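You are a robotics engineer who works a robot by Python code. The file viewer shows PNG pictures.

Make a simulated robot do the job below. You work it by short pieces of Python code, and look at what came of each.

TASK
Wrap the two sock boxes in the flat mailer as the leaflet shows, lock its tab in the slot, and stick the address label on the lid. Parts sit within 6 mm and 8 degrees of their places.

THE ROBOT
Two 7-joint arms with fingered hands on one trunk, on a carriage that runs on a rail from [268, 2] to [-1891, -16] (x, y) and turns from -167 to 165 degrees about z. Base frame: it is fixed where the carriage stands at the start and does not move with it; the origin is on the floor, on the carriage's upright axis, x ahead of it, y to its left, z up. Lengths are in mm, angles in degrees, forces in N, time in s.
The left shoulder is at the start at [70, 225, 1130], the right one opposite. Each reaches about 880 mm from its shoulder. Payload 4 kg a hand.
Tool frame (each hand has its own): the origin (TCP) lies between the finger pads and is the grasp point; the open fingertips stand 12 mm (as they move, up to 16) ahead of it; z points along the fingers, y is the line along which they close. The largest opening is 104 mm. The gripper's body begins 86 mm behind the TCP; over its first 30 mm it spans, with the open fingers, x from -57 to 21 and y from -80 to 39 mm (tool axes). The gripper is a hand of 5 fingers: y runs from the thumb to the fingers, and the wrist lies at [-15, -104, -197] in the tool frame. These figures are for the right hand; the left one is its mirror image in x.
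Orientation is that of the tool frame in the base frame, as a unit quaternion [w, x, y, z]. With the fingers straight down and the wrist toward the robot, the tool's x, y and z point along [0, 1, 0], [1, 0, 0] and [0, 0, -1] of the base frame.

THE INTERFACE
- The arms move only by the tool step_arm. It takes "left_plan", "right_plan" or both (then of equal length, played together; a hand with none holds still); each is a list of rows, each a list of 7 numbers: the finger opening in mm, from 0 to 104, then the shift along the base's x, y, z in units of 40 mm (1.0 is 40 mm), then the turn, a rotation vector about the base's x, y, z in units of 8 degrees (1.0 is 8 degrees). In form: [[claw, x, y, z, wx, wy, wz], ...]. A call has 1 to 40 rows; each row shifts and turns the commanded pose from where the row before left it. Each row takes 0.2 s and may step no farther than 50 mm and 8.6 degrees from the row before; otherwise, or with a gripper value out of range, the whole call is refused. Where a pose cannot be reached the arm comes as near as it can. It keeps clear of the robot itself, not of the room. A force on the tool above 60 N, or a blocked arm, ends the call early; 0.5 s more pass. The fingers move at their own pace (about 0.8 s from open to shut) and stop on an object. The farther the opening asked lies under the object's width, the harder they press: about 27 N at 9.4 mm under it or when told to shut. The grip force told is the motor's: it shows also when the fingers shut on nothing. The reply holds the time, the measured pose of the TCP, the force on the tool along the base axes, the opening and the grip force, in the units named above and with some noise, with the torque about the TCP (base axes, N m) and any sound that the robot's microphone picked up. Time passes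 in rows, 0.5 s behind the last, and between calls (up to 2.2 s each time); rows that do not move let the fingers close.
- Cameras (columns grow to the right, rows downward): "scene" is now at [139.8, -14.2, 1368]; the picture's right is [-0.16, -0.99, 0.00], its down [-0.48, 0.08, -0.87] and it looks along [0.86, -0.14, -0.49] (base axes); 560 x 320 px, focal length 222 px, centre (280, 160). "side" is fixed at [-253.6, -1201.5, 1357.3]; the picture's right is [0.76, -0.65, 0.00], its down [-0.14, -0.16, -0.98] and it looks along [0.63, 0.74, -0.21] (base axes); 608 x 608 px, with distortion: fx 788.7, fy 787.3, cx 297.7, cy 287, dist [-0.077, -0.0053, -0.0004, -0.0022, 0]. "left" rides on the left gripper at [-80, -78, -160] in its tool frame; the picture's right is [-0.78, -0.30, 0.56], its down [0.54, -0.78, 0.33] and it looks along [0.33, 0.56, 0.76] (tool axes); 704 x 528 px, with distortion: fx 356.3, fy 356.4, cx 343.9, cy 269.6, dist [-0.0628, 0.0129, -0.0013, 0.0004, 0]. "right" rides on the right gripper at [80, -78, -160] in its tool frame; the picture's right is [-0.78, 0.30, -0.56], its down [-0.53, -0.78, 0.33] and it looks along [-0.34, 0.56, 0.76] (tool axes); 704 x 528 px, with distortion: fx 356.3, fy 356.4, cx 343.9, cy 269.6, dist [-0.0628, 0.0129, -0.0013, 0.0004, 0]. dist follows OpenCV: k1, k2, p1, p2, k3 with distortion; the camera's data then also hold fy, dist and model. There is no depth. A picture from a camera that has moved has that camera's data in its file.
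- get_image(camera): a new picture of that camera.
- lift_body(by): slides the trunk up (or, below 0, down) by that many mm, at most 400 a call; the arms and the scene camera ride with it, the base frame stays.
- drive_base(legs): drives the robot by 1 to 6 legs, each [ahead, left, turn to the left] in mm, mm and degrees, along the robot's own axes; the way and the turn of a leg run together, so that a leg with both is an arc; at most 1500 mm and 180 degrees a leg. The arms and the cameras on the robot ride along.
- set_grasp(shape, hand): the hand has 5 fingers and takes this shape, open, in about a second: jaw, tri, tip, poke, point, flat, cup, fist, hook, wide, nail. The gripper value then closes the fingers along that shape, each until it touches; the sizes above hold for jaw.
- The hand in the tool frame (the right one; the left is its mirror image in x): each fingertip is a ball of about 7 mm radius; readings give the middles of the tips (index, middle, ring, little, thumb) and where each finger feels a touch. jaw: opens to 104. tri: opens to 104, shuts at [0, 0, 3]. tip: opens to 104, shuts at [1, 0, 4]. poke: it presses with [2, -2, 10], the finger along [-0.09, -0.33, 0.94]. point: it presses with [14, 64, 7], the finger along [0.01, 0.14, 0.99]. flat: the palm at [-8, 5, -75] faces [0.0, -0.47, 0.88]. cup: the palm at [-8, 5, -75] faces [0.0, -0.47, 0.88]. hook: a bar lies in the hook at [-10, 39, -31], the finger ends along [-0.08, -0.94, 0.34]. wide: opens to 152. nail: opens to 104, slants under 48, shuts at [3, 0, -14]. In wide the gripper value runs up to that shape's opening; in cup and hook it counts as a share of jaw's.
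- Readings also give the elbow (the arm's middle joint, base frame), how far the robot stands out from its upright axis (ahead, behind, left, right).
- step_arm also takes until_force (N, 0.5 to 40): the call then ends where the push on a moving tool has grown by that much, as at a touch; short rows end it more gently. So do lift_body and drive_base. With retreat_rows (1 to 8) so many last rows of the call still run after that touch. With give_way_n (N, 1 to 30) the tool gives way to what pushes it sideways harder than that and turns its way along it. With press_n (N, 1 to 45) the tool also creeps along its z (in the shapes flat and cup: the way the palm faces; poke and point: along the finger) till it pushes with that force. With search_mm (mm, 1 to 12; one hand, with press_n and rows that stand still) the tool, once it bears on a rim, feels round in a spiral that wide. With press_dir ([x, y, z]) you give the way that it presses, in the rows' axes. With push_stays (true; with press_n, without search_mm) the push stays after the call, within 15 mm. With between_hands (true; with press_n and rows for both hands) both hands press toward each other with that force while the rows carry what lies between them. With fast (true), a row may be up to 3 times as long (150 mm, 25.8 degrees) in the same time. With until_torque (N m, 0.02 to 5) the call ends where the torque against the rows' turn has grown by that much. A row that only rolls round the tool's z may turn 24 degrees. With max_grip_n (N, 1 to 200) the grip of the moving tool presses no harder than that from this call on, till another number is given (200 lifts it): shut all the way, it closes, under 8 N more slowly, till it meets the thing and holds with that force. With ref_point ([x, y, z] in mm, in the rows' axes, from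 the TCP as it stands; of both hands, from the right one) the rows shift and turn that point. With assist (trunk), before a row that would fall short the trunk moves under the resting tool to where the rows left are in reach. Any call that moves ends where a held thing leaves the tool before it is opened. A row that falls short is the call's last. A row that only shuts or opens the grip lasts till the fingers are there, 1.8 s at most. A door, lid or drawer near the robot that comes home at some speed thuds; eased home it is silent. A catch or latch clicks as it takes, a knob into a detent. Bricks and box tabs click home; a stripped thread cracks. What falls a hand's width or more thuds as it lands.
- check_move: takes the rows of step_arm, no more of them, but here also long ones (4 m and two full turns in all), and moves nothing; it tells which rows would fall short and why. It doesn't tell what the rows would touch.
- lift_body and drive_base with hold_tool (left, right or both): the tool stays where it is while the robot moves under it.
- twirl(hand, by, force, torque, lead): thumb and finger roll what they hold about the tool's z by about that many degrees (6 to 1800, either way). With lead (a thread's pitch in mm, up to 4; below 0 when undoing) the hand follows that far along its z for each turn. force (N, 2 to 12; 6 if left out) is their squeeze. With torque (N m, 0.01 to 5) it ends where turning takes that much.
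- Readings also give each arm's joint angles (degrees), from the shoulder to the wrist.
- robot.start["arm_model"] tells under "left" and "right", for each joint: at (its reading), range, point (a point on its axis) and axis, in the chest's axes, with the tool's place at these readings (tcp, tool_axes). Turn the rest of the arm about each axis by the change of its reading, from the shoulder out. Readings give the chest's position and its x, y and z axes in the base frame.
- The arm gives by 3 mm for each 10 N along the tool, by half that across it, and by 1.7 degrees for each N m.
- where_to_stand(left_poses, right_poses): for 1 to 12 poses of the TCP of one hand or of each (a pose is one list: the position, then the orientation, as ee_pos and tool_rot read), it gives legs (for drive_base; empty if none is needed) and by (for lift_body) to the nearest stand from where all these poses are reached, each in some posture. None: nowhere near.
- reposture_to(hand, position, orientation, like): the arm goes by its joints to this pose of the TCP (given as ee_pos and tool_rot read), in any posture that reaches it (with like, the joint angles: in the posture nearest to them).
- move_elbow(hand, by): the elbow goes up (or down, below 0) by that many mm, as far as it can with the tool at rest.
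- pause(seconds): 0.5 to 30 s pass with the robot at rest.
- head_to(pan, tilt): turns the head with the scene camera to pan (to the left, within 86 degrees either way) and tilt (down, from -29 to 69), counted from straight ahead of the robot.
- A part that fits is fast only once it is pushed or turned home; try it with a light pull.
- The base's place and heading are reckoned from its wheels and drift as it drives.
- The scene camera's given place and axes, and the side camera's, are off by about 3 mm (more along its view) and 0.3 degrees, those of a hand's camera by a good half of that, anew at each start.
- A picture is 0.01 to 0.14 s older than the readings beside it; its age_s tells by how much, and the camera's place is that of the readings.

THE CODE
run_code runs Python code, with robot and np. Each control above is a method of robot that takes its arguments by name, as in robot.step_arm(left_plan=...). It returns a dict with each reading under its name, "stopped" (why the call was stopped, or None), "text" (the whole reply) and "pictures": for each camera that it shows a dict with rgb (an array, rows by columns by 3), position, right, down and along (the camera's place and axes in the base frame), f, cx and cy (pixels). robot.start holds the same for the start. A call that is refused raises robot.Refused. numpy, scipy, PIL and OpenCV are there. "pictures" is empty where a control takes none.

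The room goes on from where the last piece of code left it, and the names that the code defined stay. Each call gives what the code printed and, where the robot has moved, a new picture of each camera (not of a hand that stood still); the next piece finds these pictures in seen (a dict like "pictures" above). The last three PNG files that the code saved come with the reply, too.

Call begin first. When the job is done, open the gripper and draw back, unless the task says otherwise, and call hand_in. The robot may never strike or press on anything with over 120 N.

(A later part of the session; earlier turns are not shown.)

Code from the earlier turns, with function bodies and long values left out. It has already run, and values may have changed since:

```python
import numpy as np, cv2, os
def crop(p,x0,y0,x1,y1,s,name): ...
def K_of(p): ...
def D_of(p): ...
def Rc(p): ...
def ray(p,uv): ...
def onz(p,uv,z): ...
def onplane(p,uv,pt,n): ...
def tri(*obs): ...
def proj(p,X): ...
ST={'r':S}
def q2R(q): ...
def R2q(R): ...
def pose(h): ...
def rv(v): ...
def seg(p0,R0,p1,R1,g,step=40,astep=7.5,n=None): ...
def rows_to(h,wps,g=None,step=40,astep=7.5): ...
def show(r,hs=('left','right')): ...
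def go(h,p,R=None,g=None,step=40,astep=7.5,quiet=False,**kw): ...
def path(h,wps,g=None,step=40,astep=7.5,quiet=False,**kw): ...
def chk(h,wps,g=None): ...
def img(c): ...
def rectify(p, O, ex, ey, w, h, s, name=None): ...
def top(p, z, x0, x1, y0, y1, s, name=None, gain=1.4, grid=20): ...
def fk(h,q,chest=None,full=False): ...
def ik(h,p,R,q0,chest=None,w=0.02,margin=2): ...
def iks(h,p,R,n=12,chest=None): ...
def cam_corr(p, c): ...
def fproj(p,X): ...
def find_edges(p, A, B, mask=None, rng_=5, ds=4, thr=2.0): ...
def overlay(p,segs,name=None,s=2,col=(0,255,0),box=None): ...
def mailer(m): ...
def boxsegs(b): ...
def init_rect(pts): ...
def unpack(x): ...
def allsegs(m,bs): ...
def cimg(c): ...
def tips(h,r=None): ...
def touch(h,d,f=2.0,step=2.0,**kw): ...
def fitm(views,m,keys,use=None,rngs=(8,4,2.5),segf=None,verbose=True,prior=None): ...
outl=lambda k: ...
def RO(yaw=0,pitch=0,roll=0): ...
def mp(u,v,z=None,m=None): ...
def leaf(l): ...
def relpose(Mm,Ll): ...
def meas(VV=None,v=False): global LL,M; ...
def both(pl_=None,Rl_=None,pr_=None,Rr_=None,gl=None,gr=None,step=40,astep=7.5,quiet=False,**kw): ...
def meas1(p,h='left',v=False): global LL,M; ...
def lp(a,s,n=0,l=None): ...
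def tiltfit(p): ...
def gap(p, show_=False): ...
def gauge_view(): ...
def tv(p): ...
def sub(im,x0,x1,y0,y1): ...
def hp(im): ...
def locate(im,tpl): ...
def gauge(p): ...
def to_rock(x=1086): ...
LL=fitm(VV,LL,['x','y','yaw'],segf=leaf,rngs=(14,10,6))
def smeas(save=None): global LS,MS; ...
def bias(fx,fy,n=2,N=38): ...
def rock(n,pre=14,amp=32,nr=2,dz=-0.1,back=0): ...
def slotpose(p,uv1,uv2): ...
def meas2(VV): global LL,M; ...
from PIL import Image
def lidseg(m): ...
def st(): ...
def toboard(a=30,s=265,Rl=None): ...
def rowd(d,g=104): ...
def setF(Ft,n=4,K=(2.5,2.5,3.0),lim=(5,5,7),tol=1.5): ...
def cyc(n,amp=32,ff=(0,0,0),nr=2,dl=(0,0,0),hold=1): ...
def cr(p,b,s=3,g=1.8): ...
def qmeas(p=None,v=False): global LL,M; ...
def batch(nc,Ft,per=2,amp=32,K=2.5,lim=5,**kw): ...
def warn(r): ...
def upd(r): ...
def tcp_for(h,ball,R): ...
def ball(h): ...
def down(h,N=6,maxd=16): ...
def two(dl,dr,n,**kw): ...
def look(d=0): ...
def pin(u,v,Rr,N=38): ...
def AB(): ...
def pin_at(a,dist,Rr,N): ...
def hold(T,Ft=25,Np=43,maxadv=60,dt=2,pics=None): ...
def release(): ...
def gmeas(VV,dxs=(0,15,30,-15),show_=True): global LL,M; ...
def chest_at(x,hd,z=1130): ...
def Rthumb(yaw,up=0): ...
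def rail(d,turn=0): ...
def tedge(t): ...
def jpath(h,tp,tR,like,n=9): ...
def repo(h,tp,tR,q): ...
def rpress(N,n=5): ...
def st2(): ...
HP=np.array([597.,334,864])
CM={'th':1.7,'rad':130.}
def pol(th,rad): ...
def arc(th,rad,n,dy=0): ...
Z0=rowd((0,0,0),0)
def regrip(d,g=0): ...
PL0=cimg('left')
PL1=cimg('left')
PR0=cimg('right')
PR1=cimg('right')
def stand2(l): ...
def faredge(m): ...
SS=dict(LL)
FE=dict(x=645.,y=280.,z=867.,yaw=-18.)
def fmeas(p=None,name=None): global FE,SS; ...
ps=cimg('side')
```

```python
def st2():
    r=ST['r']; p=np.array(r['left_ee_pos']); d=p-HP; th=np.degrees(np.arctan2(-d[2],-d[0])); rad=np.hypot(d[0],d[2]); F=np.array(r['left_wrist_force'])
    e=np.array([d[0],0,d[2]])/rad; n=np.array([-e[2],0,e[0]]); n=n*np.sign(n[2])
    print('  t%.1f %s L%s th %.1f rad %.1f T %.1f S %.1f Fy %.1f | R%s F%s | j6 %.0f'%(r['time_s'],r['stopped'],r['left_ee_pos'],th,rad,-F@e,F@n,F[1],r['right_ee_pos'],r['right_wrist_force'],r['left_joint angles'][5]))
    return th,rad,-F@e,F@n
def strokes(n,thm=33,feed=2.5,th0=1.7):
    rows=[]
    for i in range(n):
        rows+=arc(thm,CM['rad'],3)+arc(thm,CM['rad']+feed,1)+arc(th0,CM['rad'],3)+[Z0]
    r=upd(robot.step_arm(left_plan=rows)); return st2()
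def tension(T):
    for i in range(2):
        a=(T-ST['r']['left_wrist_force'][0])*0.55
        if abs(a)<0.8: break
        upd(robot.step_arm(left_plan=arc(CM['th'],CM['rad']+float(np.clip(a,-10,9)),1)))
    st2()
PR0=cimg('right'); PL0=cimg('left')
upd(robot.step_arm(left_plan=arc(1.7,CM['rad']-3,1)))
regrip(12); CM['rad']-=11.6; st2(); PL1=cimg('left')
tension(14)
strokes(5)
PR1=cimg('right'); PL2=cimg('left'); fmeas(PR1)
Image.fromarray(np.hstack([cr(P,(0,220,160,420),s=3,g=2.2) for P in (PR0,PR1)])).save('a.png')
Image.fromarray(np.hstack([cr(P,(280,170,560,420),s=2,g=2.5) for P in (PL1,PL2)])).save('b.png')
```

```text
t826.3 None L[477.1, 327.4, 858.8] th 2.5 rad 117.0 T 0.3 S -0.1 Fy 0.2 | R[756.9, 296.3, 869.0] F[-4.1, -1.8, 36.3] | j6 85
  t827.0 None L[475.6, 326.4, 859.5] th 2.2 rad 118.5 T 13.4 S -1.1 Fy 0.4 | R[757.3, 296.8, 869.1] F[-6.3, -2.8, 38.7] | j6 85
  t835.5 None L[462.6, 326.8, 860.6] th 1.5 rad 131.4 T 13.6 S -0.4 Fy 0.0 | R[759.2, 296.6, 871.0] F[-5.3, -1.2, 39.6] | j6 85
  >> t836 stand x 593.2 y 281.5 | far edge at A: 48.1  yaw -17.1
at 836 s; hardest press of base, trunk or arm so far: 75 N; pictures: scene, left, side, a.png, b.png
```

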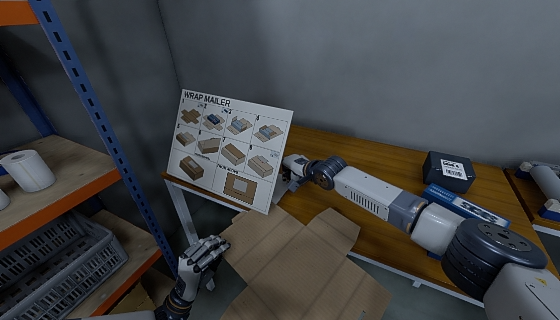

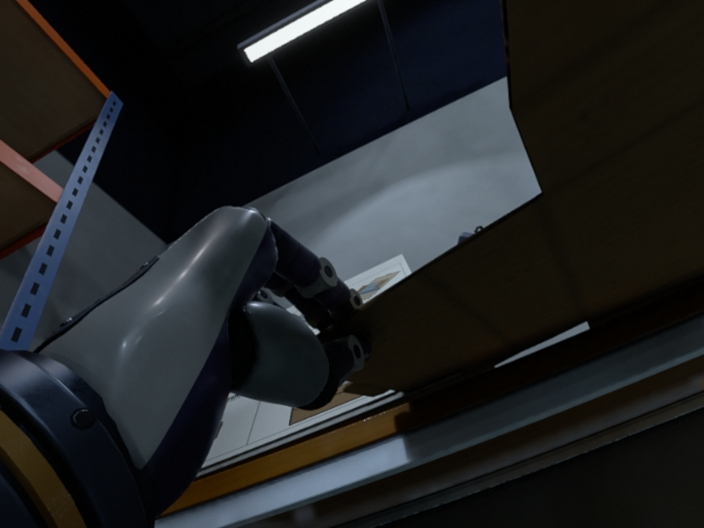

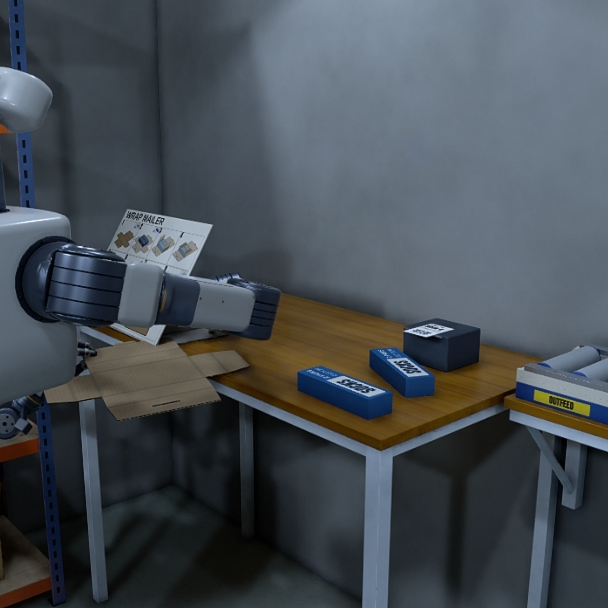

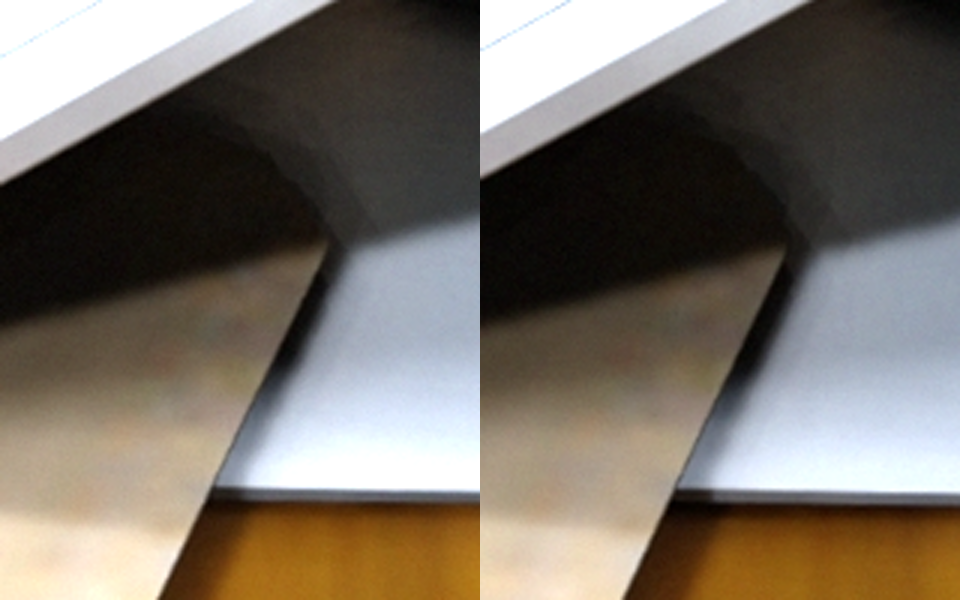

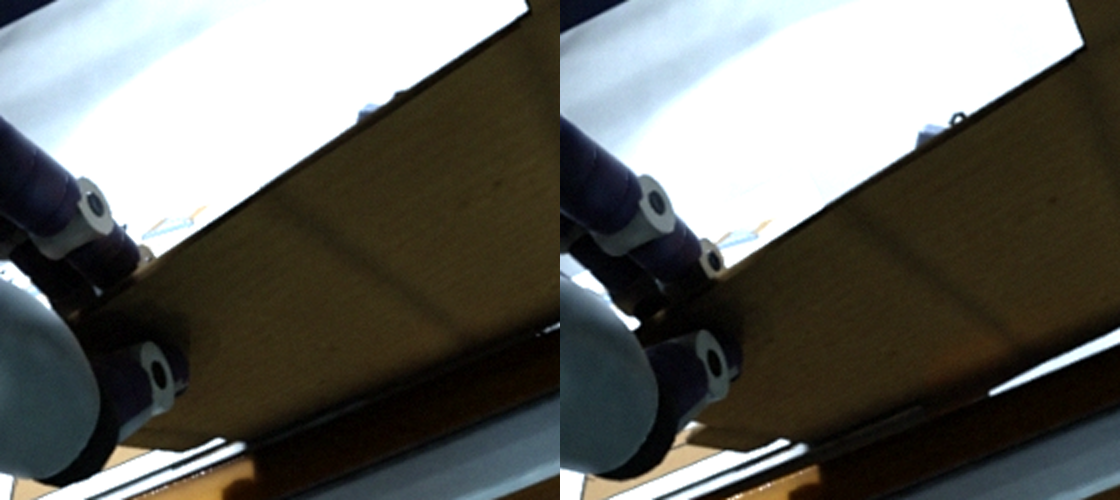

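```python
def notch(p=None):
    p=p or img('left'); g=cv2.GaussianBlur(p['rgb'].astype('f4').mean(2),(0,0),1.0); roi=g[120:260,470:620]
    thr=(np.percentile(roi,15)+np.percentile(roi,90))/2; v,u=np.nonzero(roi>thr); s=u+0.6*v; i=np.argmax(s); return int(u[i]+470),int(v[i]+120)
print(notch(PL1),notch(PL2))
def regrip(d,g=0,dy=0):
    upd(robot.step_arm(left_plan=[rowd((0,0,0),10)]))
    n=int(np.ceil(abs(d)/15))
    upd(robot.step_arm(left_plan=[rowd((d/n,dy/n,0),10)]*n+[rowd((0,0,0),10)]+[rowd((0,0,0),g)]*2))
    CM['rad']-=d
def onebatch(thm=36,feed=2.5,T=15,dy=0):
    nv=notch()[1]; F=ST['r']['left_wrist_force']
    upd(robot.step_arm(left_plan=arc(CM['th'],CM['rad']-max(F[0],0)*0.5,1)))
    d=float(np.clip((nv-175)/1.6,0,16)); regrip(d,dy=dy); n2=notch()
    tension(T)
    if ST['r']['right_wrist_force'][2]<36: rpress(40,2)
    a=strokes(5,thm,feed); r=ST['r']; print('   notch before',nv,'regrip %.1f'%d,n2,'after',notch())
    ok=(not r['stopped']) and 5<a[2]<21 and abs(r['right_ee_pos'][0]-758)<8 and r['right_wrist_force'][2]>28 and notch()[1]<208 and r['left_finger_force']>20
    return ok
PP=[cimg('right')]
for i in range(4):
    ok=onebatch(); PP.append(cimg('right')); fmeas(PP[-1])
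    if not ok: break
Image.fromarray(np.hstack([cr(P,(0,220,160,420),s=2,g=2.2) for P in PP])).save('a.png')
```

```text
(542, 175) (540, 192)
  t839.5 None L[473.8, 326.1, 860.5] th 1.7 rad 120.3 T 14.0 S -0.3 Fy 0.0 | R[757.5, 297.4, 870.2] F[-4.7, -0.6, 38.8] | j6 84
  t848.0 None L[458.1, 326.4, 856.6] th 3.1 rad 136.1 T 13.3 S -0.2 Fy 0.0 | R[758.8, 297.1, 868.8] F[-4.2, 1.1, 38.8] | j6 85
   notch before 192 regrip 10.6 (544, 173) after (539, 192)
  >> t848 stand x 591.5 y 280.2 | far edge at A: 46.4  yaw -16.9
  t853.6 None L[470.3, 326.6, 860.4] th 1.7 rad 123.8 T 16.8 S -1.2 Fy 0.6 | R[758.3, 296.9, 868.7] F[-6.4, -0.9, 38.9] | j6 84
  t862.1 None L[455.7, 326.5, 856.1] th 3.3 rad 138.5 T 10.4 S -1.1 Fy -1.6 | R[757.9, 297.5, 869.3] F[-5.3, 0.2, 38.2] | j6 85
   notch before 192 regrip 10.6 (555, 180) after (544, 196)
  >> t862 stand x 591.3 y 280.7 | far edge at A: 43.0  yaw -17.3
  t867.1 None L[467.1, 326.7, 858.0] th 2.7 rad 127.0 T 16.2 S -1.8 Fy -0.7 | R[756.9, 296.4, 869.8] F[-5.5, -1.5, 38.4] | j6 83
  t875.6 None L[453.3, 326.0, 858.9] th 2.1 rad 140.8 T 10.4 S -0.4 Fy 0.9 | R[757.7, 296.7, 870.4] F[-4.6, -0.5, 38.9] | j6 84
   notch before 196 regrip 13.1 (547, 174) after (538, 188)
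  >> t876 stand x 591.5 y 280.9 | far edge at A: 40.4  yaw -16.8
  t880.6 None L[458.6, 324.8, 858.9] th 2.2 rad 135.5 T 16.0 S -0.4 Fy -1.3 | R[757.6, 295.3, 870.0] F[-6.8, -1.3, 37.2] | j6 83
  t888.9 None L[443.7, 326.6, 860.2] th 1.4 rad 150.3 T 15.3 S -4.9 Fy -0.4 | R[757.1, 297.8, 871.2] F[-5.5, -0.1, 37.9] | j6 84
   notch before 188 regrip 8.1 (551, 187) after (541, 204)
  >> t889 stand x 590.7 y 281.2 | far edge at A: 36.5  yaw -30.0
at 889 s; hardest press of base, trunk or arm so far: 75 N; pictures: scene, left, side, a.png
```

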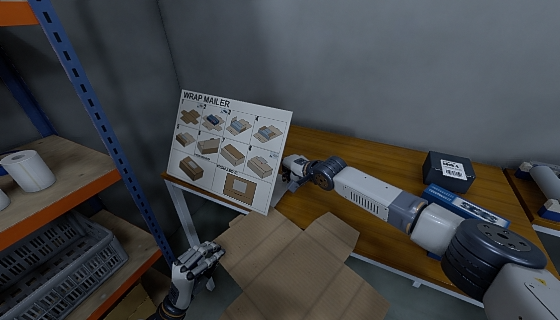

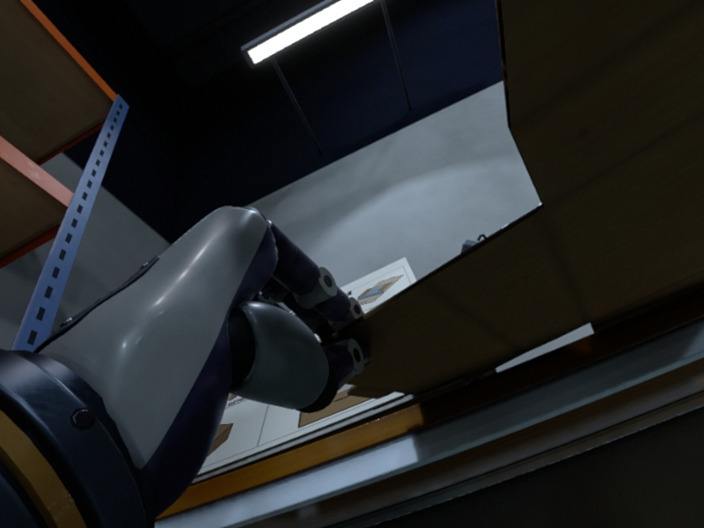

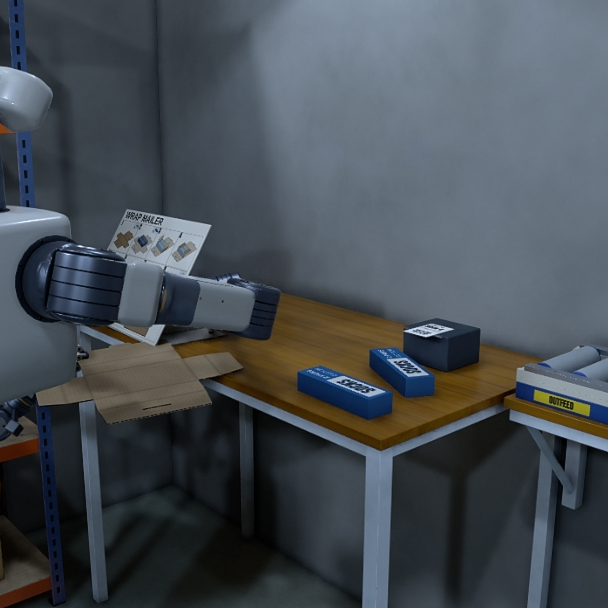

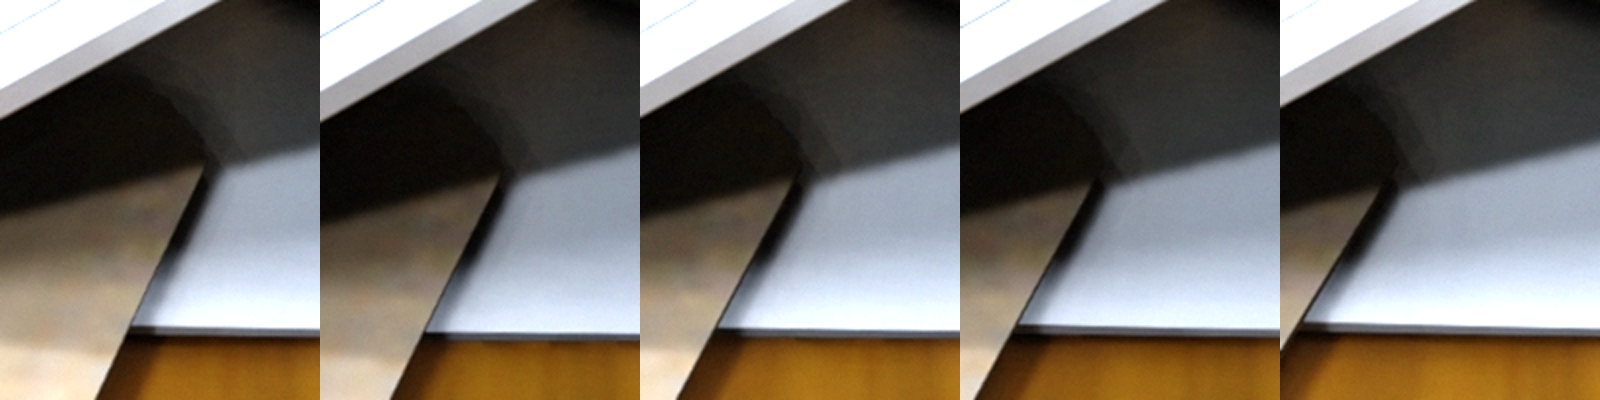

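```python
F=ST['r']['left_wrist_force']
upd(robot.step_arm(left_plan=arc(3.2,CM['rad']-max(F[0],0)*0.55,1))); st2()
r=upd(robot.step_arm(right_plan=[rowd((0,0,7))]*4)); st()
p,R=pose('right'); print(ball('right'))
Rr=RO(82,22); P=np.array([757,298,876.]); tgt=tcp_for('right',P,Rr)
c=chk('right',[(tgt+[0,0,4],Rr)])
r=go('right',tgt+[0,0,4],Rr,astep=6); print(r['right_joint angles'])
r=upd(robot.step_arm(right_plan=[rowd((0,0,-5))]*4)); rpress(40); st()
FE['yaw']=-17; fmeas(None,'a.png')
```

```text
t889.6 None L[446.1, 327.6, 854.6] th 3.6 rad 148.2 T -1.5 S -0.1 Fy 0.9 | R[757.4, 296.3, 869.2] F[-5.0, -1.4, 36.8] | j6 84
  t890.9 None L[450.2, 327.7, 853.6] F[-0.4, 0.0, -0.2] | R[760.9, 293.2, 871.5] F[0.9, 1.1, 2.7] tip[2.0, 2.7, 3.9] j2 4
[761.1 297.6 868.9]
every row is in reach
right fingertips at the last pose, as now bent (base frame): [[757.0, 300.0, 877.0], [765.0, 275.0, 922.0], [780.0, 266.0, 928.0], [791.0, 260.0, 933.0], [750.0, 278.0, 916.0]]
t=892.2 stopped=None
  right p=[759.2, 294.8, 880.0] q=[0.012, 0.07, 0.98, 0.186] F=[0.5, -0.4, -0.3] T=[-0.02, -0.01, 0.0] gap=0.0 gf=0.1
  left_touch: [[-6.0, 0.1, 4.0], [11.4, -0.3, 3.6], [28.4, -0.6, -0.6], None, [0.1, -3.5, 1.6]]
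[73.3, -2.4, -71.5, 38.3, 107.0, -42.5, -51.8]
  t897.2 None L[448.9, 327.3, 853.5] F[5.1, 2.0, 0.0] | R[757.3, 295.8, 871.5] F[-3.7, -7.1, 38.9] tip[1.8, 1.0, 2.7] j2 -2
  >> t897 stand x 592.1 y 281.2 | far edge at A: 40.2  yaw -17.7
at 897 s; hardest press of base, trunk or arm so far: 75 N; pictures: scene, right, left, side, a.png
```

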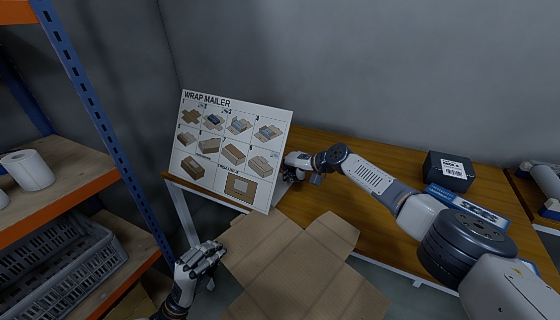

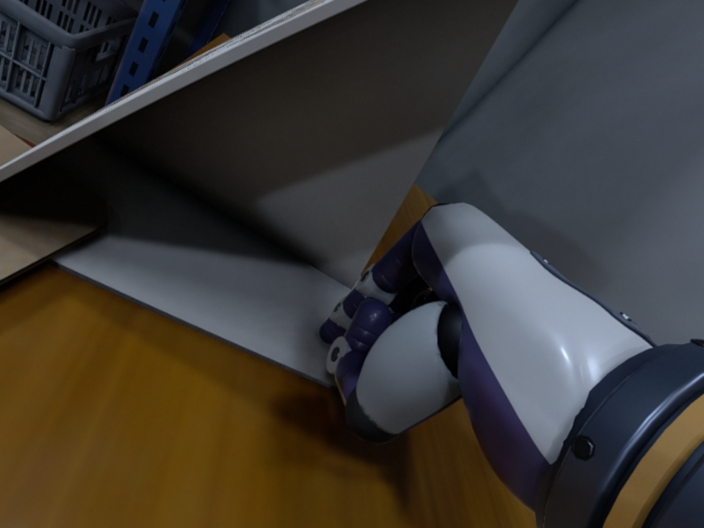

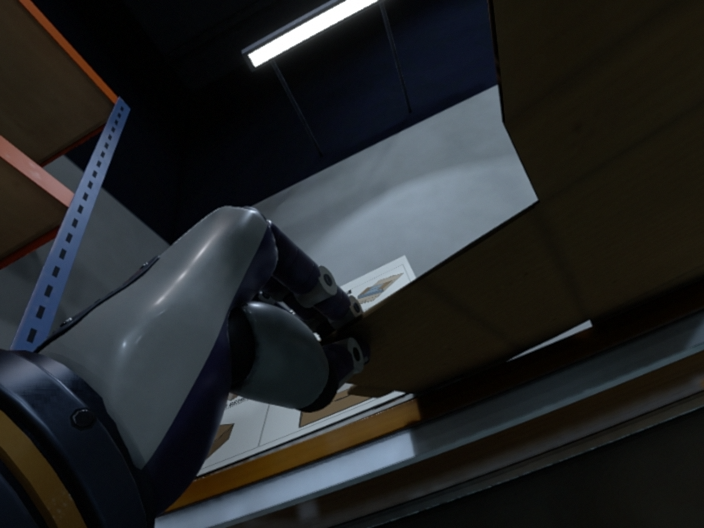

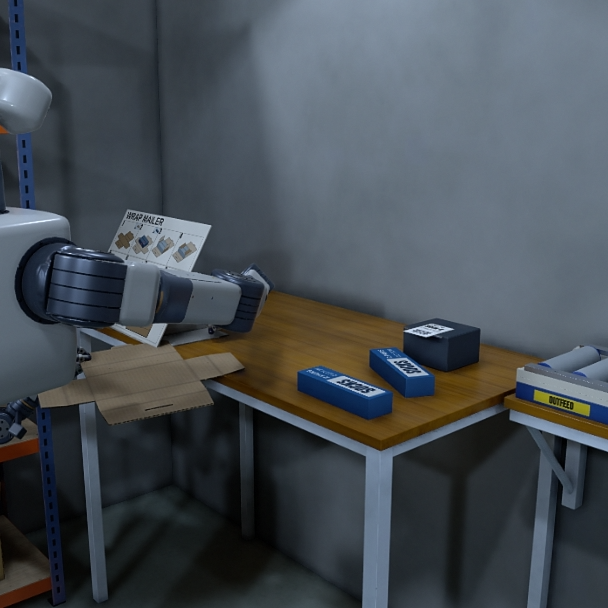

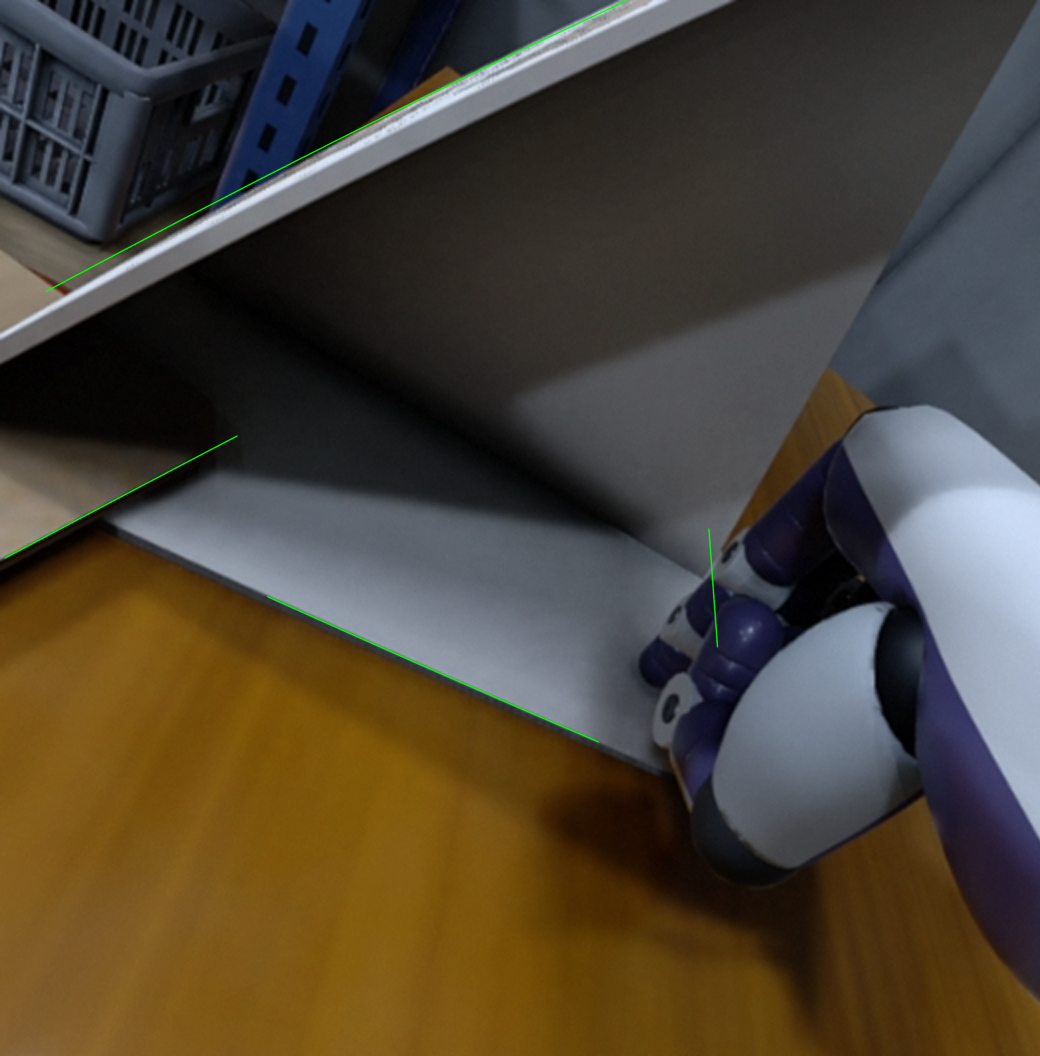

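```python
KP=0.42
def fm2(p=None,name=None,guess=-2.5):
    global FE
    p=p or cimg('right'); FE=fitm([('right',p)],{**FE,'x':FE['x']+guess,'y':281.,'yaw':-17.5},['x'],segf=lambda m:{'f':(faredge(m)['f'][0],faredge(m)['f'][0]*0.2+faredge(m)['f'][1]*0.8)},rngs=(9,5,3),verbose=False)
    if name: overlay(p,list(faredge(FE).values()),name,s=3,box=(0,100,200,330))
    t=ST['r']['left_ee_pos']; gd=t[0]+2-(FE['x']+(t[1]-281)*np.tan(np.radians(17))-214.7)
    print('  >> t%.0f far edge x %.1f (depth %.1f) grasp depth %.1f notch %s'%(ST['r']['time_s'],FE['x'],FE['x']-595,gd,notch())); return gd
def onebatch(gd,thm=37,feed=2.6,T=15,dy=0,th0=3.2,n=5):
    F=ST['r']['left_wrist_force']
    upd(robot.step_arm(left_plan=arc(th0,CM['rad']-max(F[0],0)*0.5,1)))
    d=float(np.clip(31-gd,0,18)); regrip(d,dy=dy)
    tension(T)
    if ST['r']['right_wrist_force'][2]<36: rpress(40,2)
    a=strokes(n,thm,feed,th0); r=ST['r']
    return (not r['stopped']) and 5<a[2]<21 and abs(r['right_ee_pos'][0]-758)<8 and r['right_wrist_force'][2]>28 and r['left_finger_force']>20
PP=[cimg('right')]; gd=fm2(PP[0],guess=0)
for i in range(4):
    ok=onebatch(gd); PP.append(cimg('right')); gd=fm2(PP[-1],'b.png')
    if not ok or gd<10: break
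Image.fromarray(np.hstack([cr(P,(0,120,160,320),s=2,g=2.2) for P in PP])).save('a.png')
```

```text
>> t897 far edge x 632.2 (depth 37.2) grasp depth 19.2 notch (537, 199)
  t902.9 None L[460.8, 327.0, 854.0] th 4.3 rad 133.6 T 15.2 S -0.9 Fy -2.7 | R[756.7, 294.5, 870.6] F[-5.3, -5.5, 38.1] | j6 83
  t911.4 None L[445.9, 326.1, 849.1] th 5.7 rad 148.8 T 7.0 S -1.0 Fy -1.1 | R[756.2, 297.6, 870.4] F[-3.5, -4.0, 34.4] | j6 84
  >> t911 far edge x 627.9 (depth 32.9) grasp depth 20.9 notch (533, 197)
  t916.5 None L[455.6, 325.6, 851.9] th 5.0 rad 138.9 T 15.2 S -0.1 Fy 0.3 | R[756.9, 294.5, 869.1] F[-6.1, -7.7, 35.9] | j6 83
  t926.4 None L[438.5, 324.5, 849.5] th 5.3 rad 156.2 T 8.7 S -5.0 Fy 1.3 | R[756.0, 299.4, 868.7] F[-5.0, -2.2, 38.4] | j6 84
  >> t926 far edge x 624.3 (depth 29.3) grasp depth 17.6 notch (534, 206)
  t930.6 None L[451.0, 325.1, 852.0] th 4.8 rad 143.5 T 14.7 S -0.0 Fy -1.6 | R[755.5, 298.6, 870.0] F[-5.5, -2.5, 37.3] | j6 83
  t938.9 None L[435.0, 325.8, 849.4] th 5.2 rad 159.7 T 10.8 S -1.8 Fy -0.7 | R[755.9, 299.6, 869.7] F[-5.9, -0.9, 39.0] | j6 84
  >> t939 far edge x 620.0 (depth 25.0) grasp depth 18.0 notch (532, 205)
  t945.3 None L[445.2, 326.6, 850.9] th 5.0 rad 149.4 T 12.2 S 3.4 Fy 0.0 | R[754.5, 299.1, 869.7] F[-6.7, -1.5, 38.6] | j6 83
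  t953.8 None L[429.1, 326.0, 847.7] th 5.6 rad 165.7 T 10.3 S -0.6 Fy 0.4 | R[755.4, 299.4, 869.6] F[-6.4, 1.4, 37.1] | j6 83
  >> t954 far edge x 616.6 (depth 21.6) grasp depth 15.4 notch (533, 213)
at 954 s; hardest press of base, trunk or arm so far: 75 N; pictures: scene, right, left, side, b.png, a.png
```

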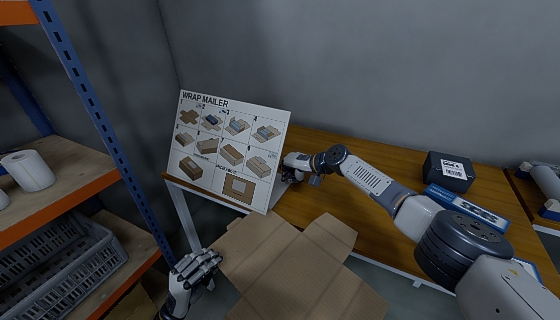

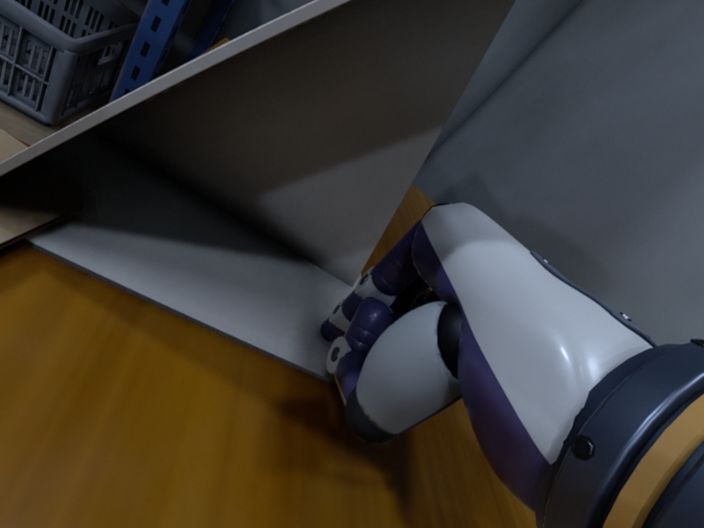

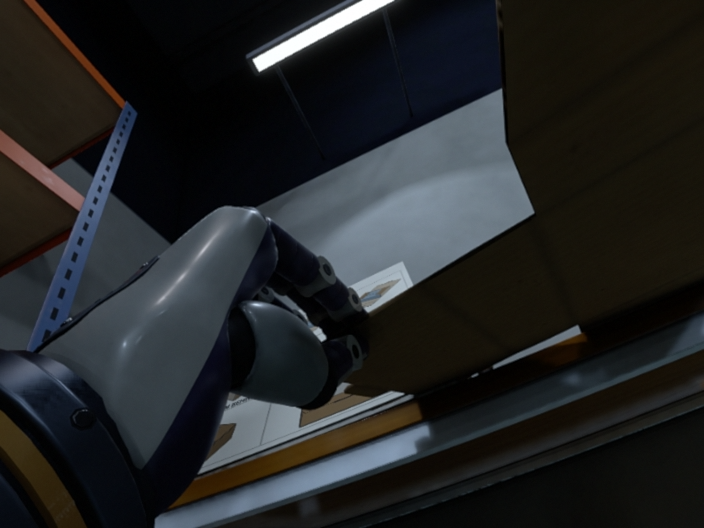

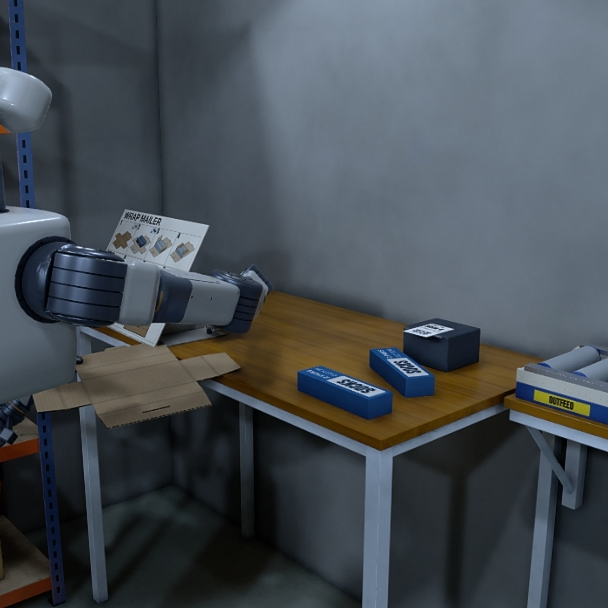

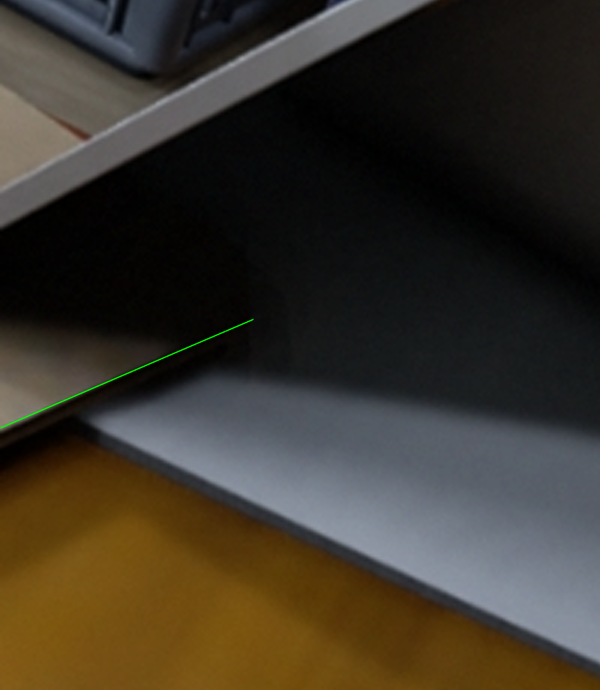

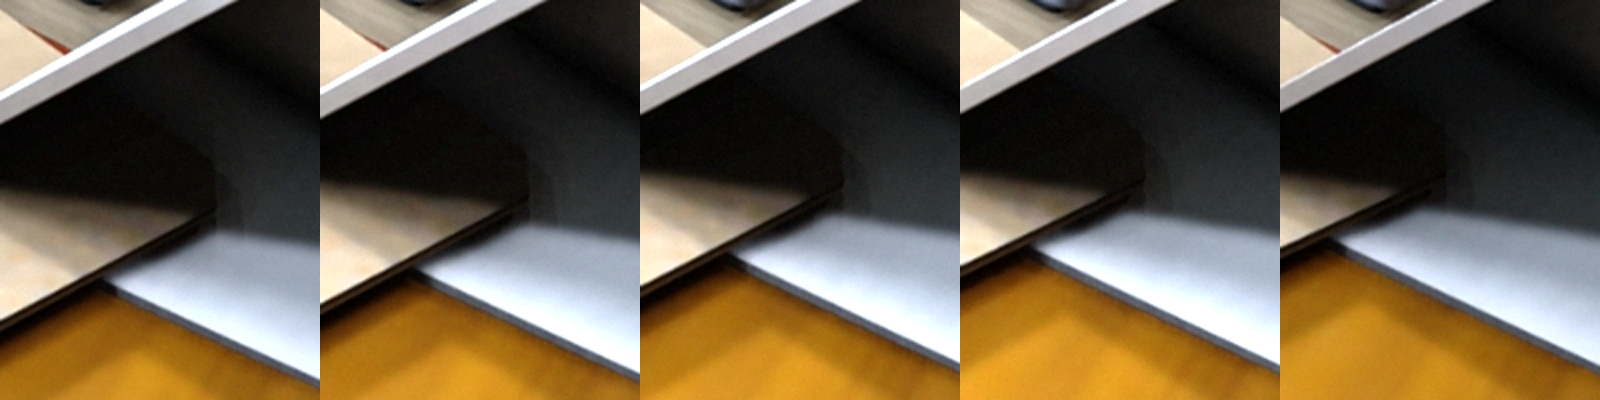

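```python
def slidegrip(d):
    r=upd(robot.step_arm(left_plan=[Z0]*2,max_grip_n=4))
    n=int(np.ceil((d+2)/6))
    r=upd(robot.step_arm(left_plan=[rowd(((d+2.5)/n,0,0),0)]*n,max_grip_n=4)); print('   slide',r['left_ee_pos'],r['left_wrist_force'],r['left_finger_force'],r['stopped'])
    r=upd(robot.step_arm(left_plan=[rowd((-2.5,0,0),0),Z0],max_grip_n=200)); CM['rad']-=d
    print('   regripped',r['left_ee_pos'],r['left_finger_force'],notch(),r['left_touch'])
def onebatch(gd,thm=37,feed=2.6,T=15,th0=3.2,n=5,tg=38):
    F=ST['r']['left_wrist_force']
    upd(robot.step_arm(left_plan=arc(th0,CM['rad']-max(F[0],0)*0.5,1)))
    d=float(np.clip(tg-gd,0,24)); slidegrip(d)
    tension(T)
    if ST['r']['right_wrist_force'][2]<36: rpress(40,2)
    a=strokes(n,thm,feed,th0); r=ST['r']
    return (not r['stopped']) and 5<a[2]<21 and abs(r['right_ee_pos'][0]-757)<8 and r['right_wrist_force'][2]>28 and r['left_finger_force']>20
PP=[cimg('right')]
for i in range(2):
    ok=onebatch(gd); PP.append(cimg('right')); gd=fm2(PP[-1],'b.png',guess=-3.5)
    if not ok or gd<10: break
Image.fromarray(np.hstack([cr(P,(0,120,160,320),s=2,g=2.2) for P in PP])).save('a.png')
```

```text
slide [453.2, 327.2, 850.7] [-7.5, 0.6, 3.6] 3.9 None
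   regripped [453.1, 327.8, 850.6] 27.1 (542, 174) [[-5.7, 2.0, 5.5], [9.6, 2.2, 5.3], [27.5, 2.9, 0.9], [37.9, 2.5, -13.6], [-0.4, -0.3, 0.9]]
  t959.5 None L[448.5, 326.4, 849.5] th 5.7 rad 146.2 T 10.7 S 2.2 Fy -0.7 | R[756.7, 299.8, 869.8] F[-5.9, -0.5, 37.3] | j6 81
  t968.0 None L[435.6, 327.5, 847.4] th 6.0 rad 159.3 T 8.0 S -0.0 Fy -1.4 | R[756.8, 299.3, 869.8] F[-6.4, -1.0, 36.9] | j6 82
  >> t968 far edge x 616.1 (depth 21.1) grasp depth 21.9 notch (539, 195)
   slide [448.9, 326.8, 848.5] [-7.5, 0.6, 4.5] 4.0 None
   regripped [449.3, 327.0, 848.6] 26.9 (544, 174) [[-7.5, 3.2, 6.1], [11.1, 2.1, 5.6], [26.9, 2.6, -0.4], None, [-0.5, 0.3, 0.5]]
  t973.5 None L[446.9, 325.9, 848.4] th 6.1 rad 147.9 T 10.8 S 1.9 Fy -0.8 | R[754.7, 298.8, 869.0] F[-4.8, -0.7, 36.7] | j6 81
  t982.0 None L[432.7, 326.9, 846.1] th 6.3 rad 162.3 T 9.3 S 3.5 Fy -1.1 | R[754.4, 298.6, 869.0] F[-5.2, -0.2, 36.1] | j6 82
  >> t982 far edge x 613.3 (depth 18.3) grasp depth 22.1 notch (540, 196)
at 982 s; hardest press of base, trunk or arm so far: 75 N; pictures: scene, side, b.png, a.png
```

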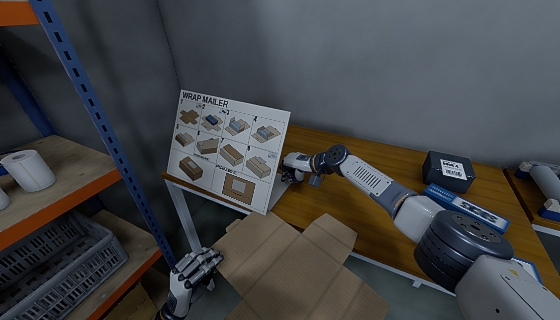

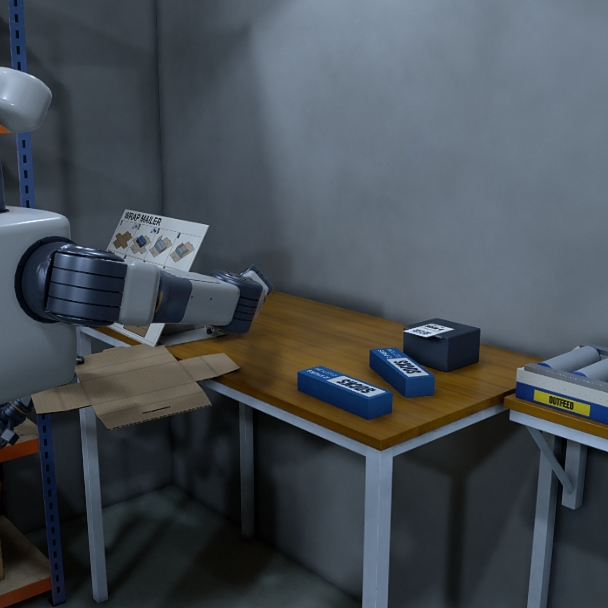

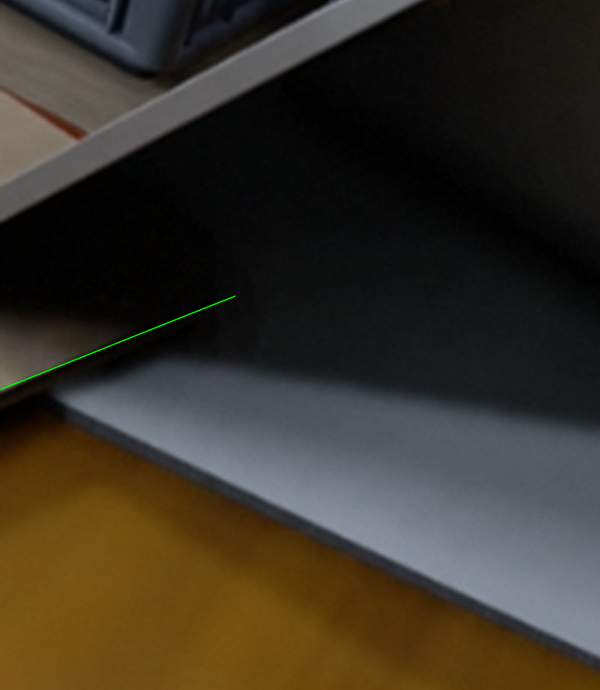

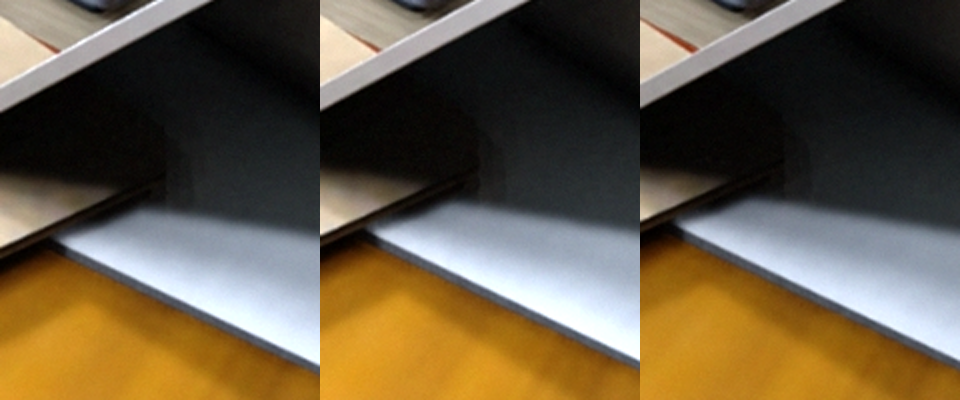

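```python
KP=0.38
PP=[cimg('right')]
for i in range(3):
    ok=onebatch(gd,thm=40,feed=3.0,th0=1.5,T=15); PP.append(cimg('right')); gd=fm2(PP[-1],'b.png',guess=-3.5)
    if not ok or gd<10: break
Image.fromarray(np.hstack([cr(P,(0,120,160,320),s=2,g=2.2) for P in PP])).save('a.png')
```

```text
slide [449.6, 328.5, 850.1] [-1.8, 0.1, 2.9] 3.8 None
   regripped [449.3, 328.0, 850.2] 26.8 (545, 173) [[-6.2, 1.6, 5.4], [11.4, 2.7, 5.6], [27.8, 2.4, 0.2], [37.1, 3.7, -13.0], [1.8, -1.4, 1.6]]
  t986.9 None L[449.2, 326.8, 851.2] th 5.1 rad 145.4 T 15.5 S -0.6 Fy 0.1 | R[755.3, 298.4, 868.9] F[-7.3, -1.7, 37.5] | j6 79
  t995.5 None L[429.4, 327.7, 849.1] th 5.2 rad 165.3 T 9.8 S -1.2 Fy -0.4 | R[756.2, 298.5, 870.3] F[-5.1, -1.7, 38.0] | j6 80
  >> t996 far edge x 613.4 (depth 18.4) grasp depth 18.4 notch (537, 202)
   slide [449.5, 326.7, 852.8] [-5.6, 0.4, 3.2] 3.9 None
   regripped [451.1, 326.3, 851.5] 26.8 (548, 175) [[-7.2, 0.1, 5.0], [12.1, 0.5, 5.7], [25.2, 1.2, -1.3], None, [0.4, -2.3, 2.1]]
  t999.8 None L[449.1, 324.9, 853.2] th 4.3 rad 145.3 T 15.9 S -1.1 Fy -1.0 | R[756.8, 299.0, 868.8] F[-6.1, -3.4, 38.2] | j6 78
  t1008.4 None L[432.2, 326.1, 849.8] th 5.0 rad 162.4 T 5.9 S -0.6 Fy 0.1 | R[756.6, 298.2, 869.1] F[-3.2, -1.9, 38.0] | j6 79
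  >> t1008 far edge x 608.7 (depth 13.7) grasp depth 26.4 notch (536, 198)
   slide [443.4, 326.9, 850.4] [-4.3, 0.7, 0.6] 4.0 None
   regripped [445.0, 325.2, 851.2] 27.1 (541, 186) [[-4.0, 0.4, 5.1], [11.2, 1.3, 5.7], [28.5, 2.1, 0.6], [40.4, 2.3, -14.2], [0.3, -2.1, 1.7]]
  t1013.0 None L[443.7, 325.5, 850.2] th 5.2 rad 150.9 T 14.6 S -0.7 Fy -2.0 | R[757.5, 297.3, 870.0] F[-3.6, -2.8, 38.7] | j6 78
  t1021.7 None L[424.8, 327.3, 848.2] th 5.3 rad 169.9 T 6.3 S -0.2 Fy 0.0 | R[757.5, 297.6, 870.2] F[-3.8, -1.1, 37.5] | j6 79
  >> t1022 far edge x 605.2 (depth 10.2) grasp depth 22.2 notch (529, 211)
at 1022 s; hardest press of base, trunk or arm so far: 75 N; pictures: scene, left, side, b.png, a.png
```

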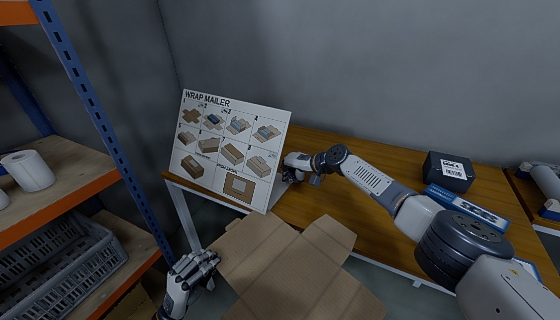

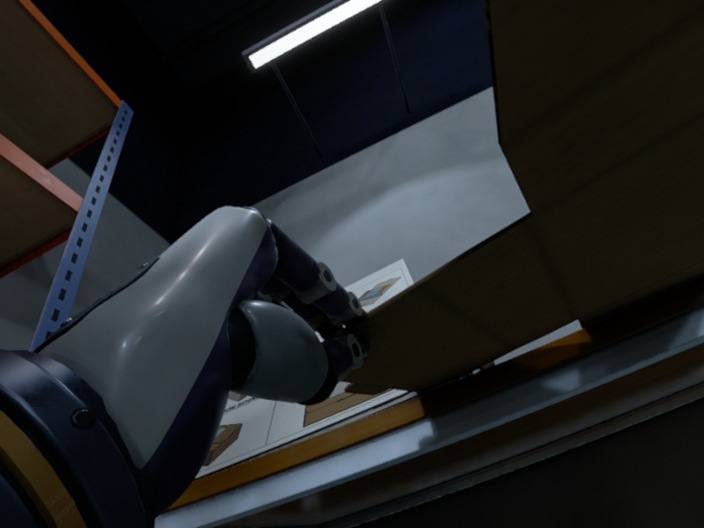

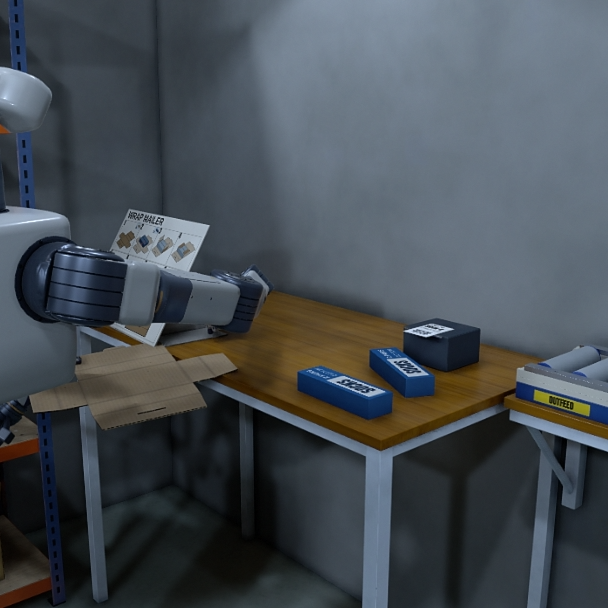

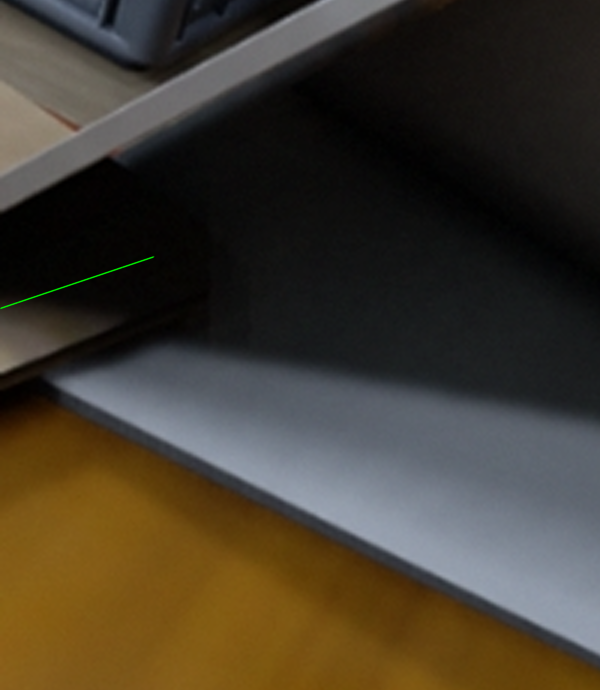

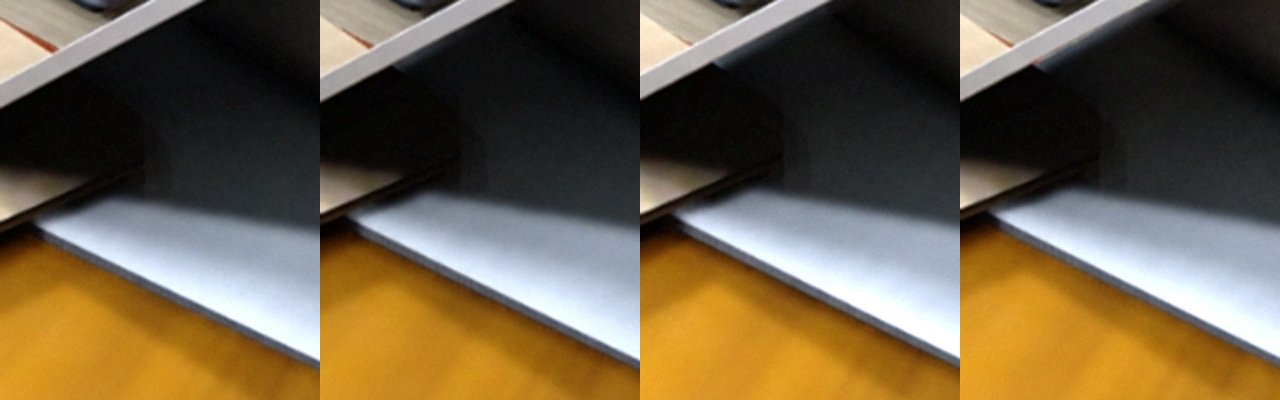

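```python
F=ST['r']['left_wrist_force']
upd(robot.step_arm(left_plan=arc(CM['th'],CM['rad']-max(F[0],0)*0.55,1))); st2(); print(ST['r']['left_fingertips'],ST['r']['left_touch'],ST['r']['left_tool_rot'])
PIN=pose('right')
r=upd(robot.step_arm(right_plan=[rowd((0,0,7))]*5)); st()
p,R=pose('right')
path('right',[(p+[0,-60,30],R),((620,120,985),RO(70,15))],quiet=True)
p=cimg('right'); LL['x']=595
LL=fitm([('right',p)],LL,['x','y','yaw'],segf=leaf,rngs=(12,8,5,3))
overlay(p,list(tedge(dict(x=600,yaw=-0.5)).values())+list(leaf(LL).values()),'a.png',s=3,box=(80,60,440,340))
top(p,865,420,720,180,440,4,'b.png',grid=20)
```

```text
t1023.3 None L[425.8, 327.2, 849.2] th 5.0 rad 168.8 T 1.3 S -0.9 Fy 0.2 | R[757.4, 296.8, 870.1] F[-2.5, -3.8, 36.9] | j6 79
[[-7.7, 5.7, 5.3], [11.9, 7.5, 6.4], [28.4, 8.4, 1.4], [43.0, 6.1, -12.7], [0.6, -4.8, 1.6]] [[-5.8, 1.4, 4.7], [11.9, 2.0, 6.3], [28.0, 3.3, 0.8], None, [0.0, -1.8, 2.2]] [0.588, 0.531, 0.405, 0.456]
  t1025.0 None L[430.3, 329.3, 847.8] F[0.3, 0.7, 0.0] | R[758.9, 293.4, 877.4] F[-0.1, 0.4, -0.4] tip[2.7, -2.1, 1.8] j2 -2
{'x': 595.3, 'y': 285.8, 'yaw': -4.5} n 233 med 0.24
at 1027 s; hardest press of base, trunk or arm so far: 75 N; pictures: scene, right, left, side, a.png, b.png
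```

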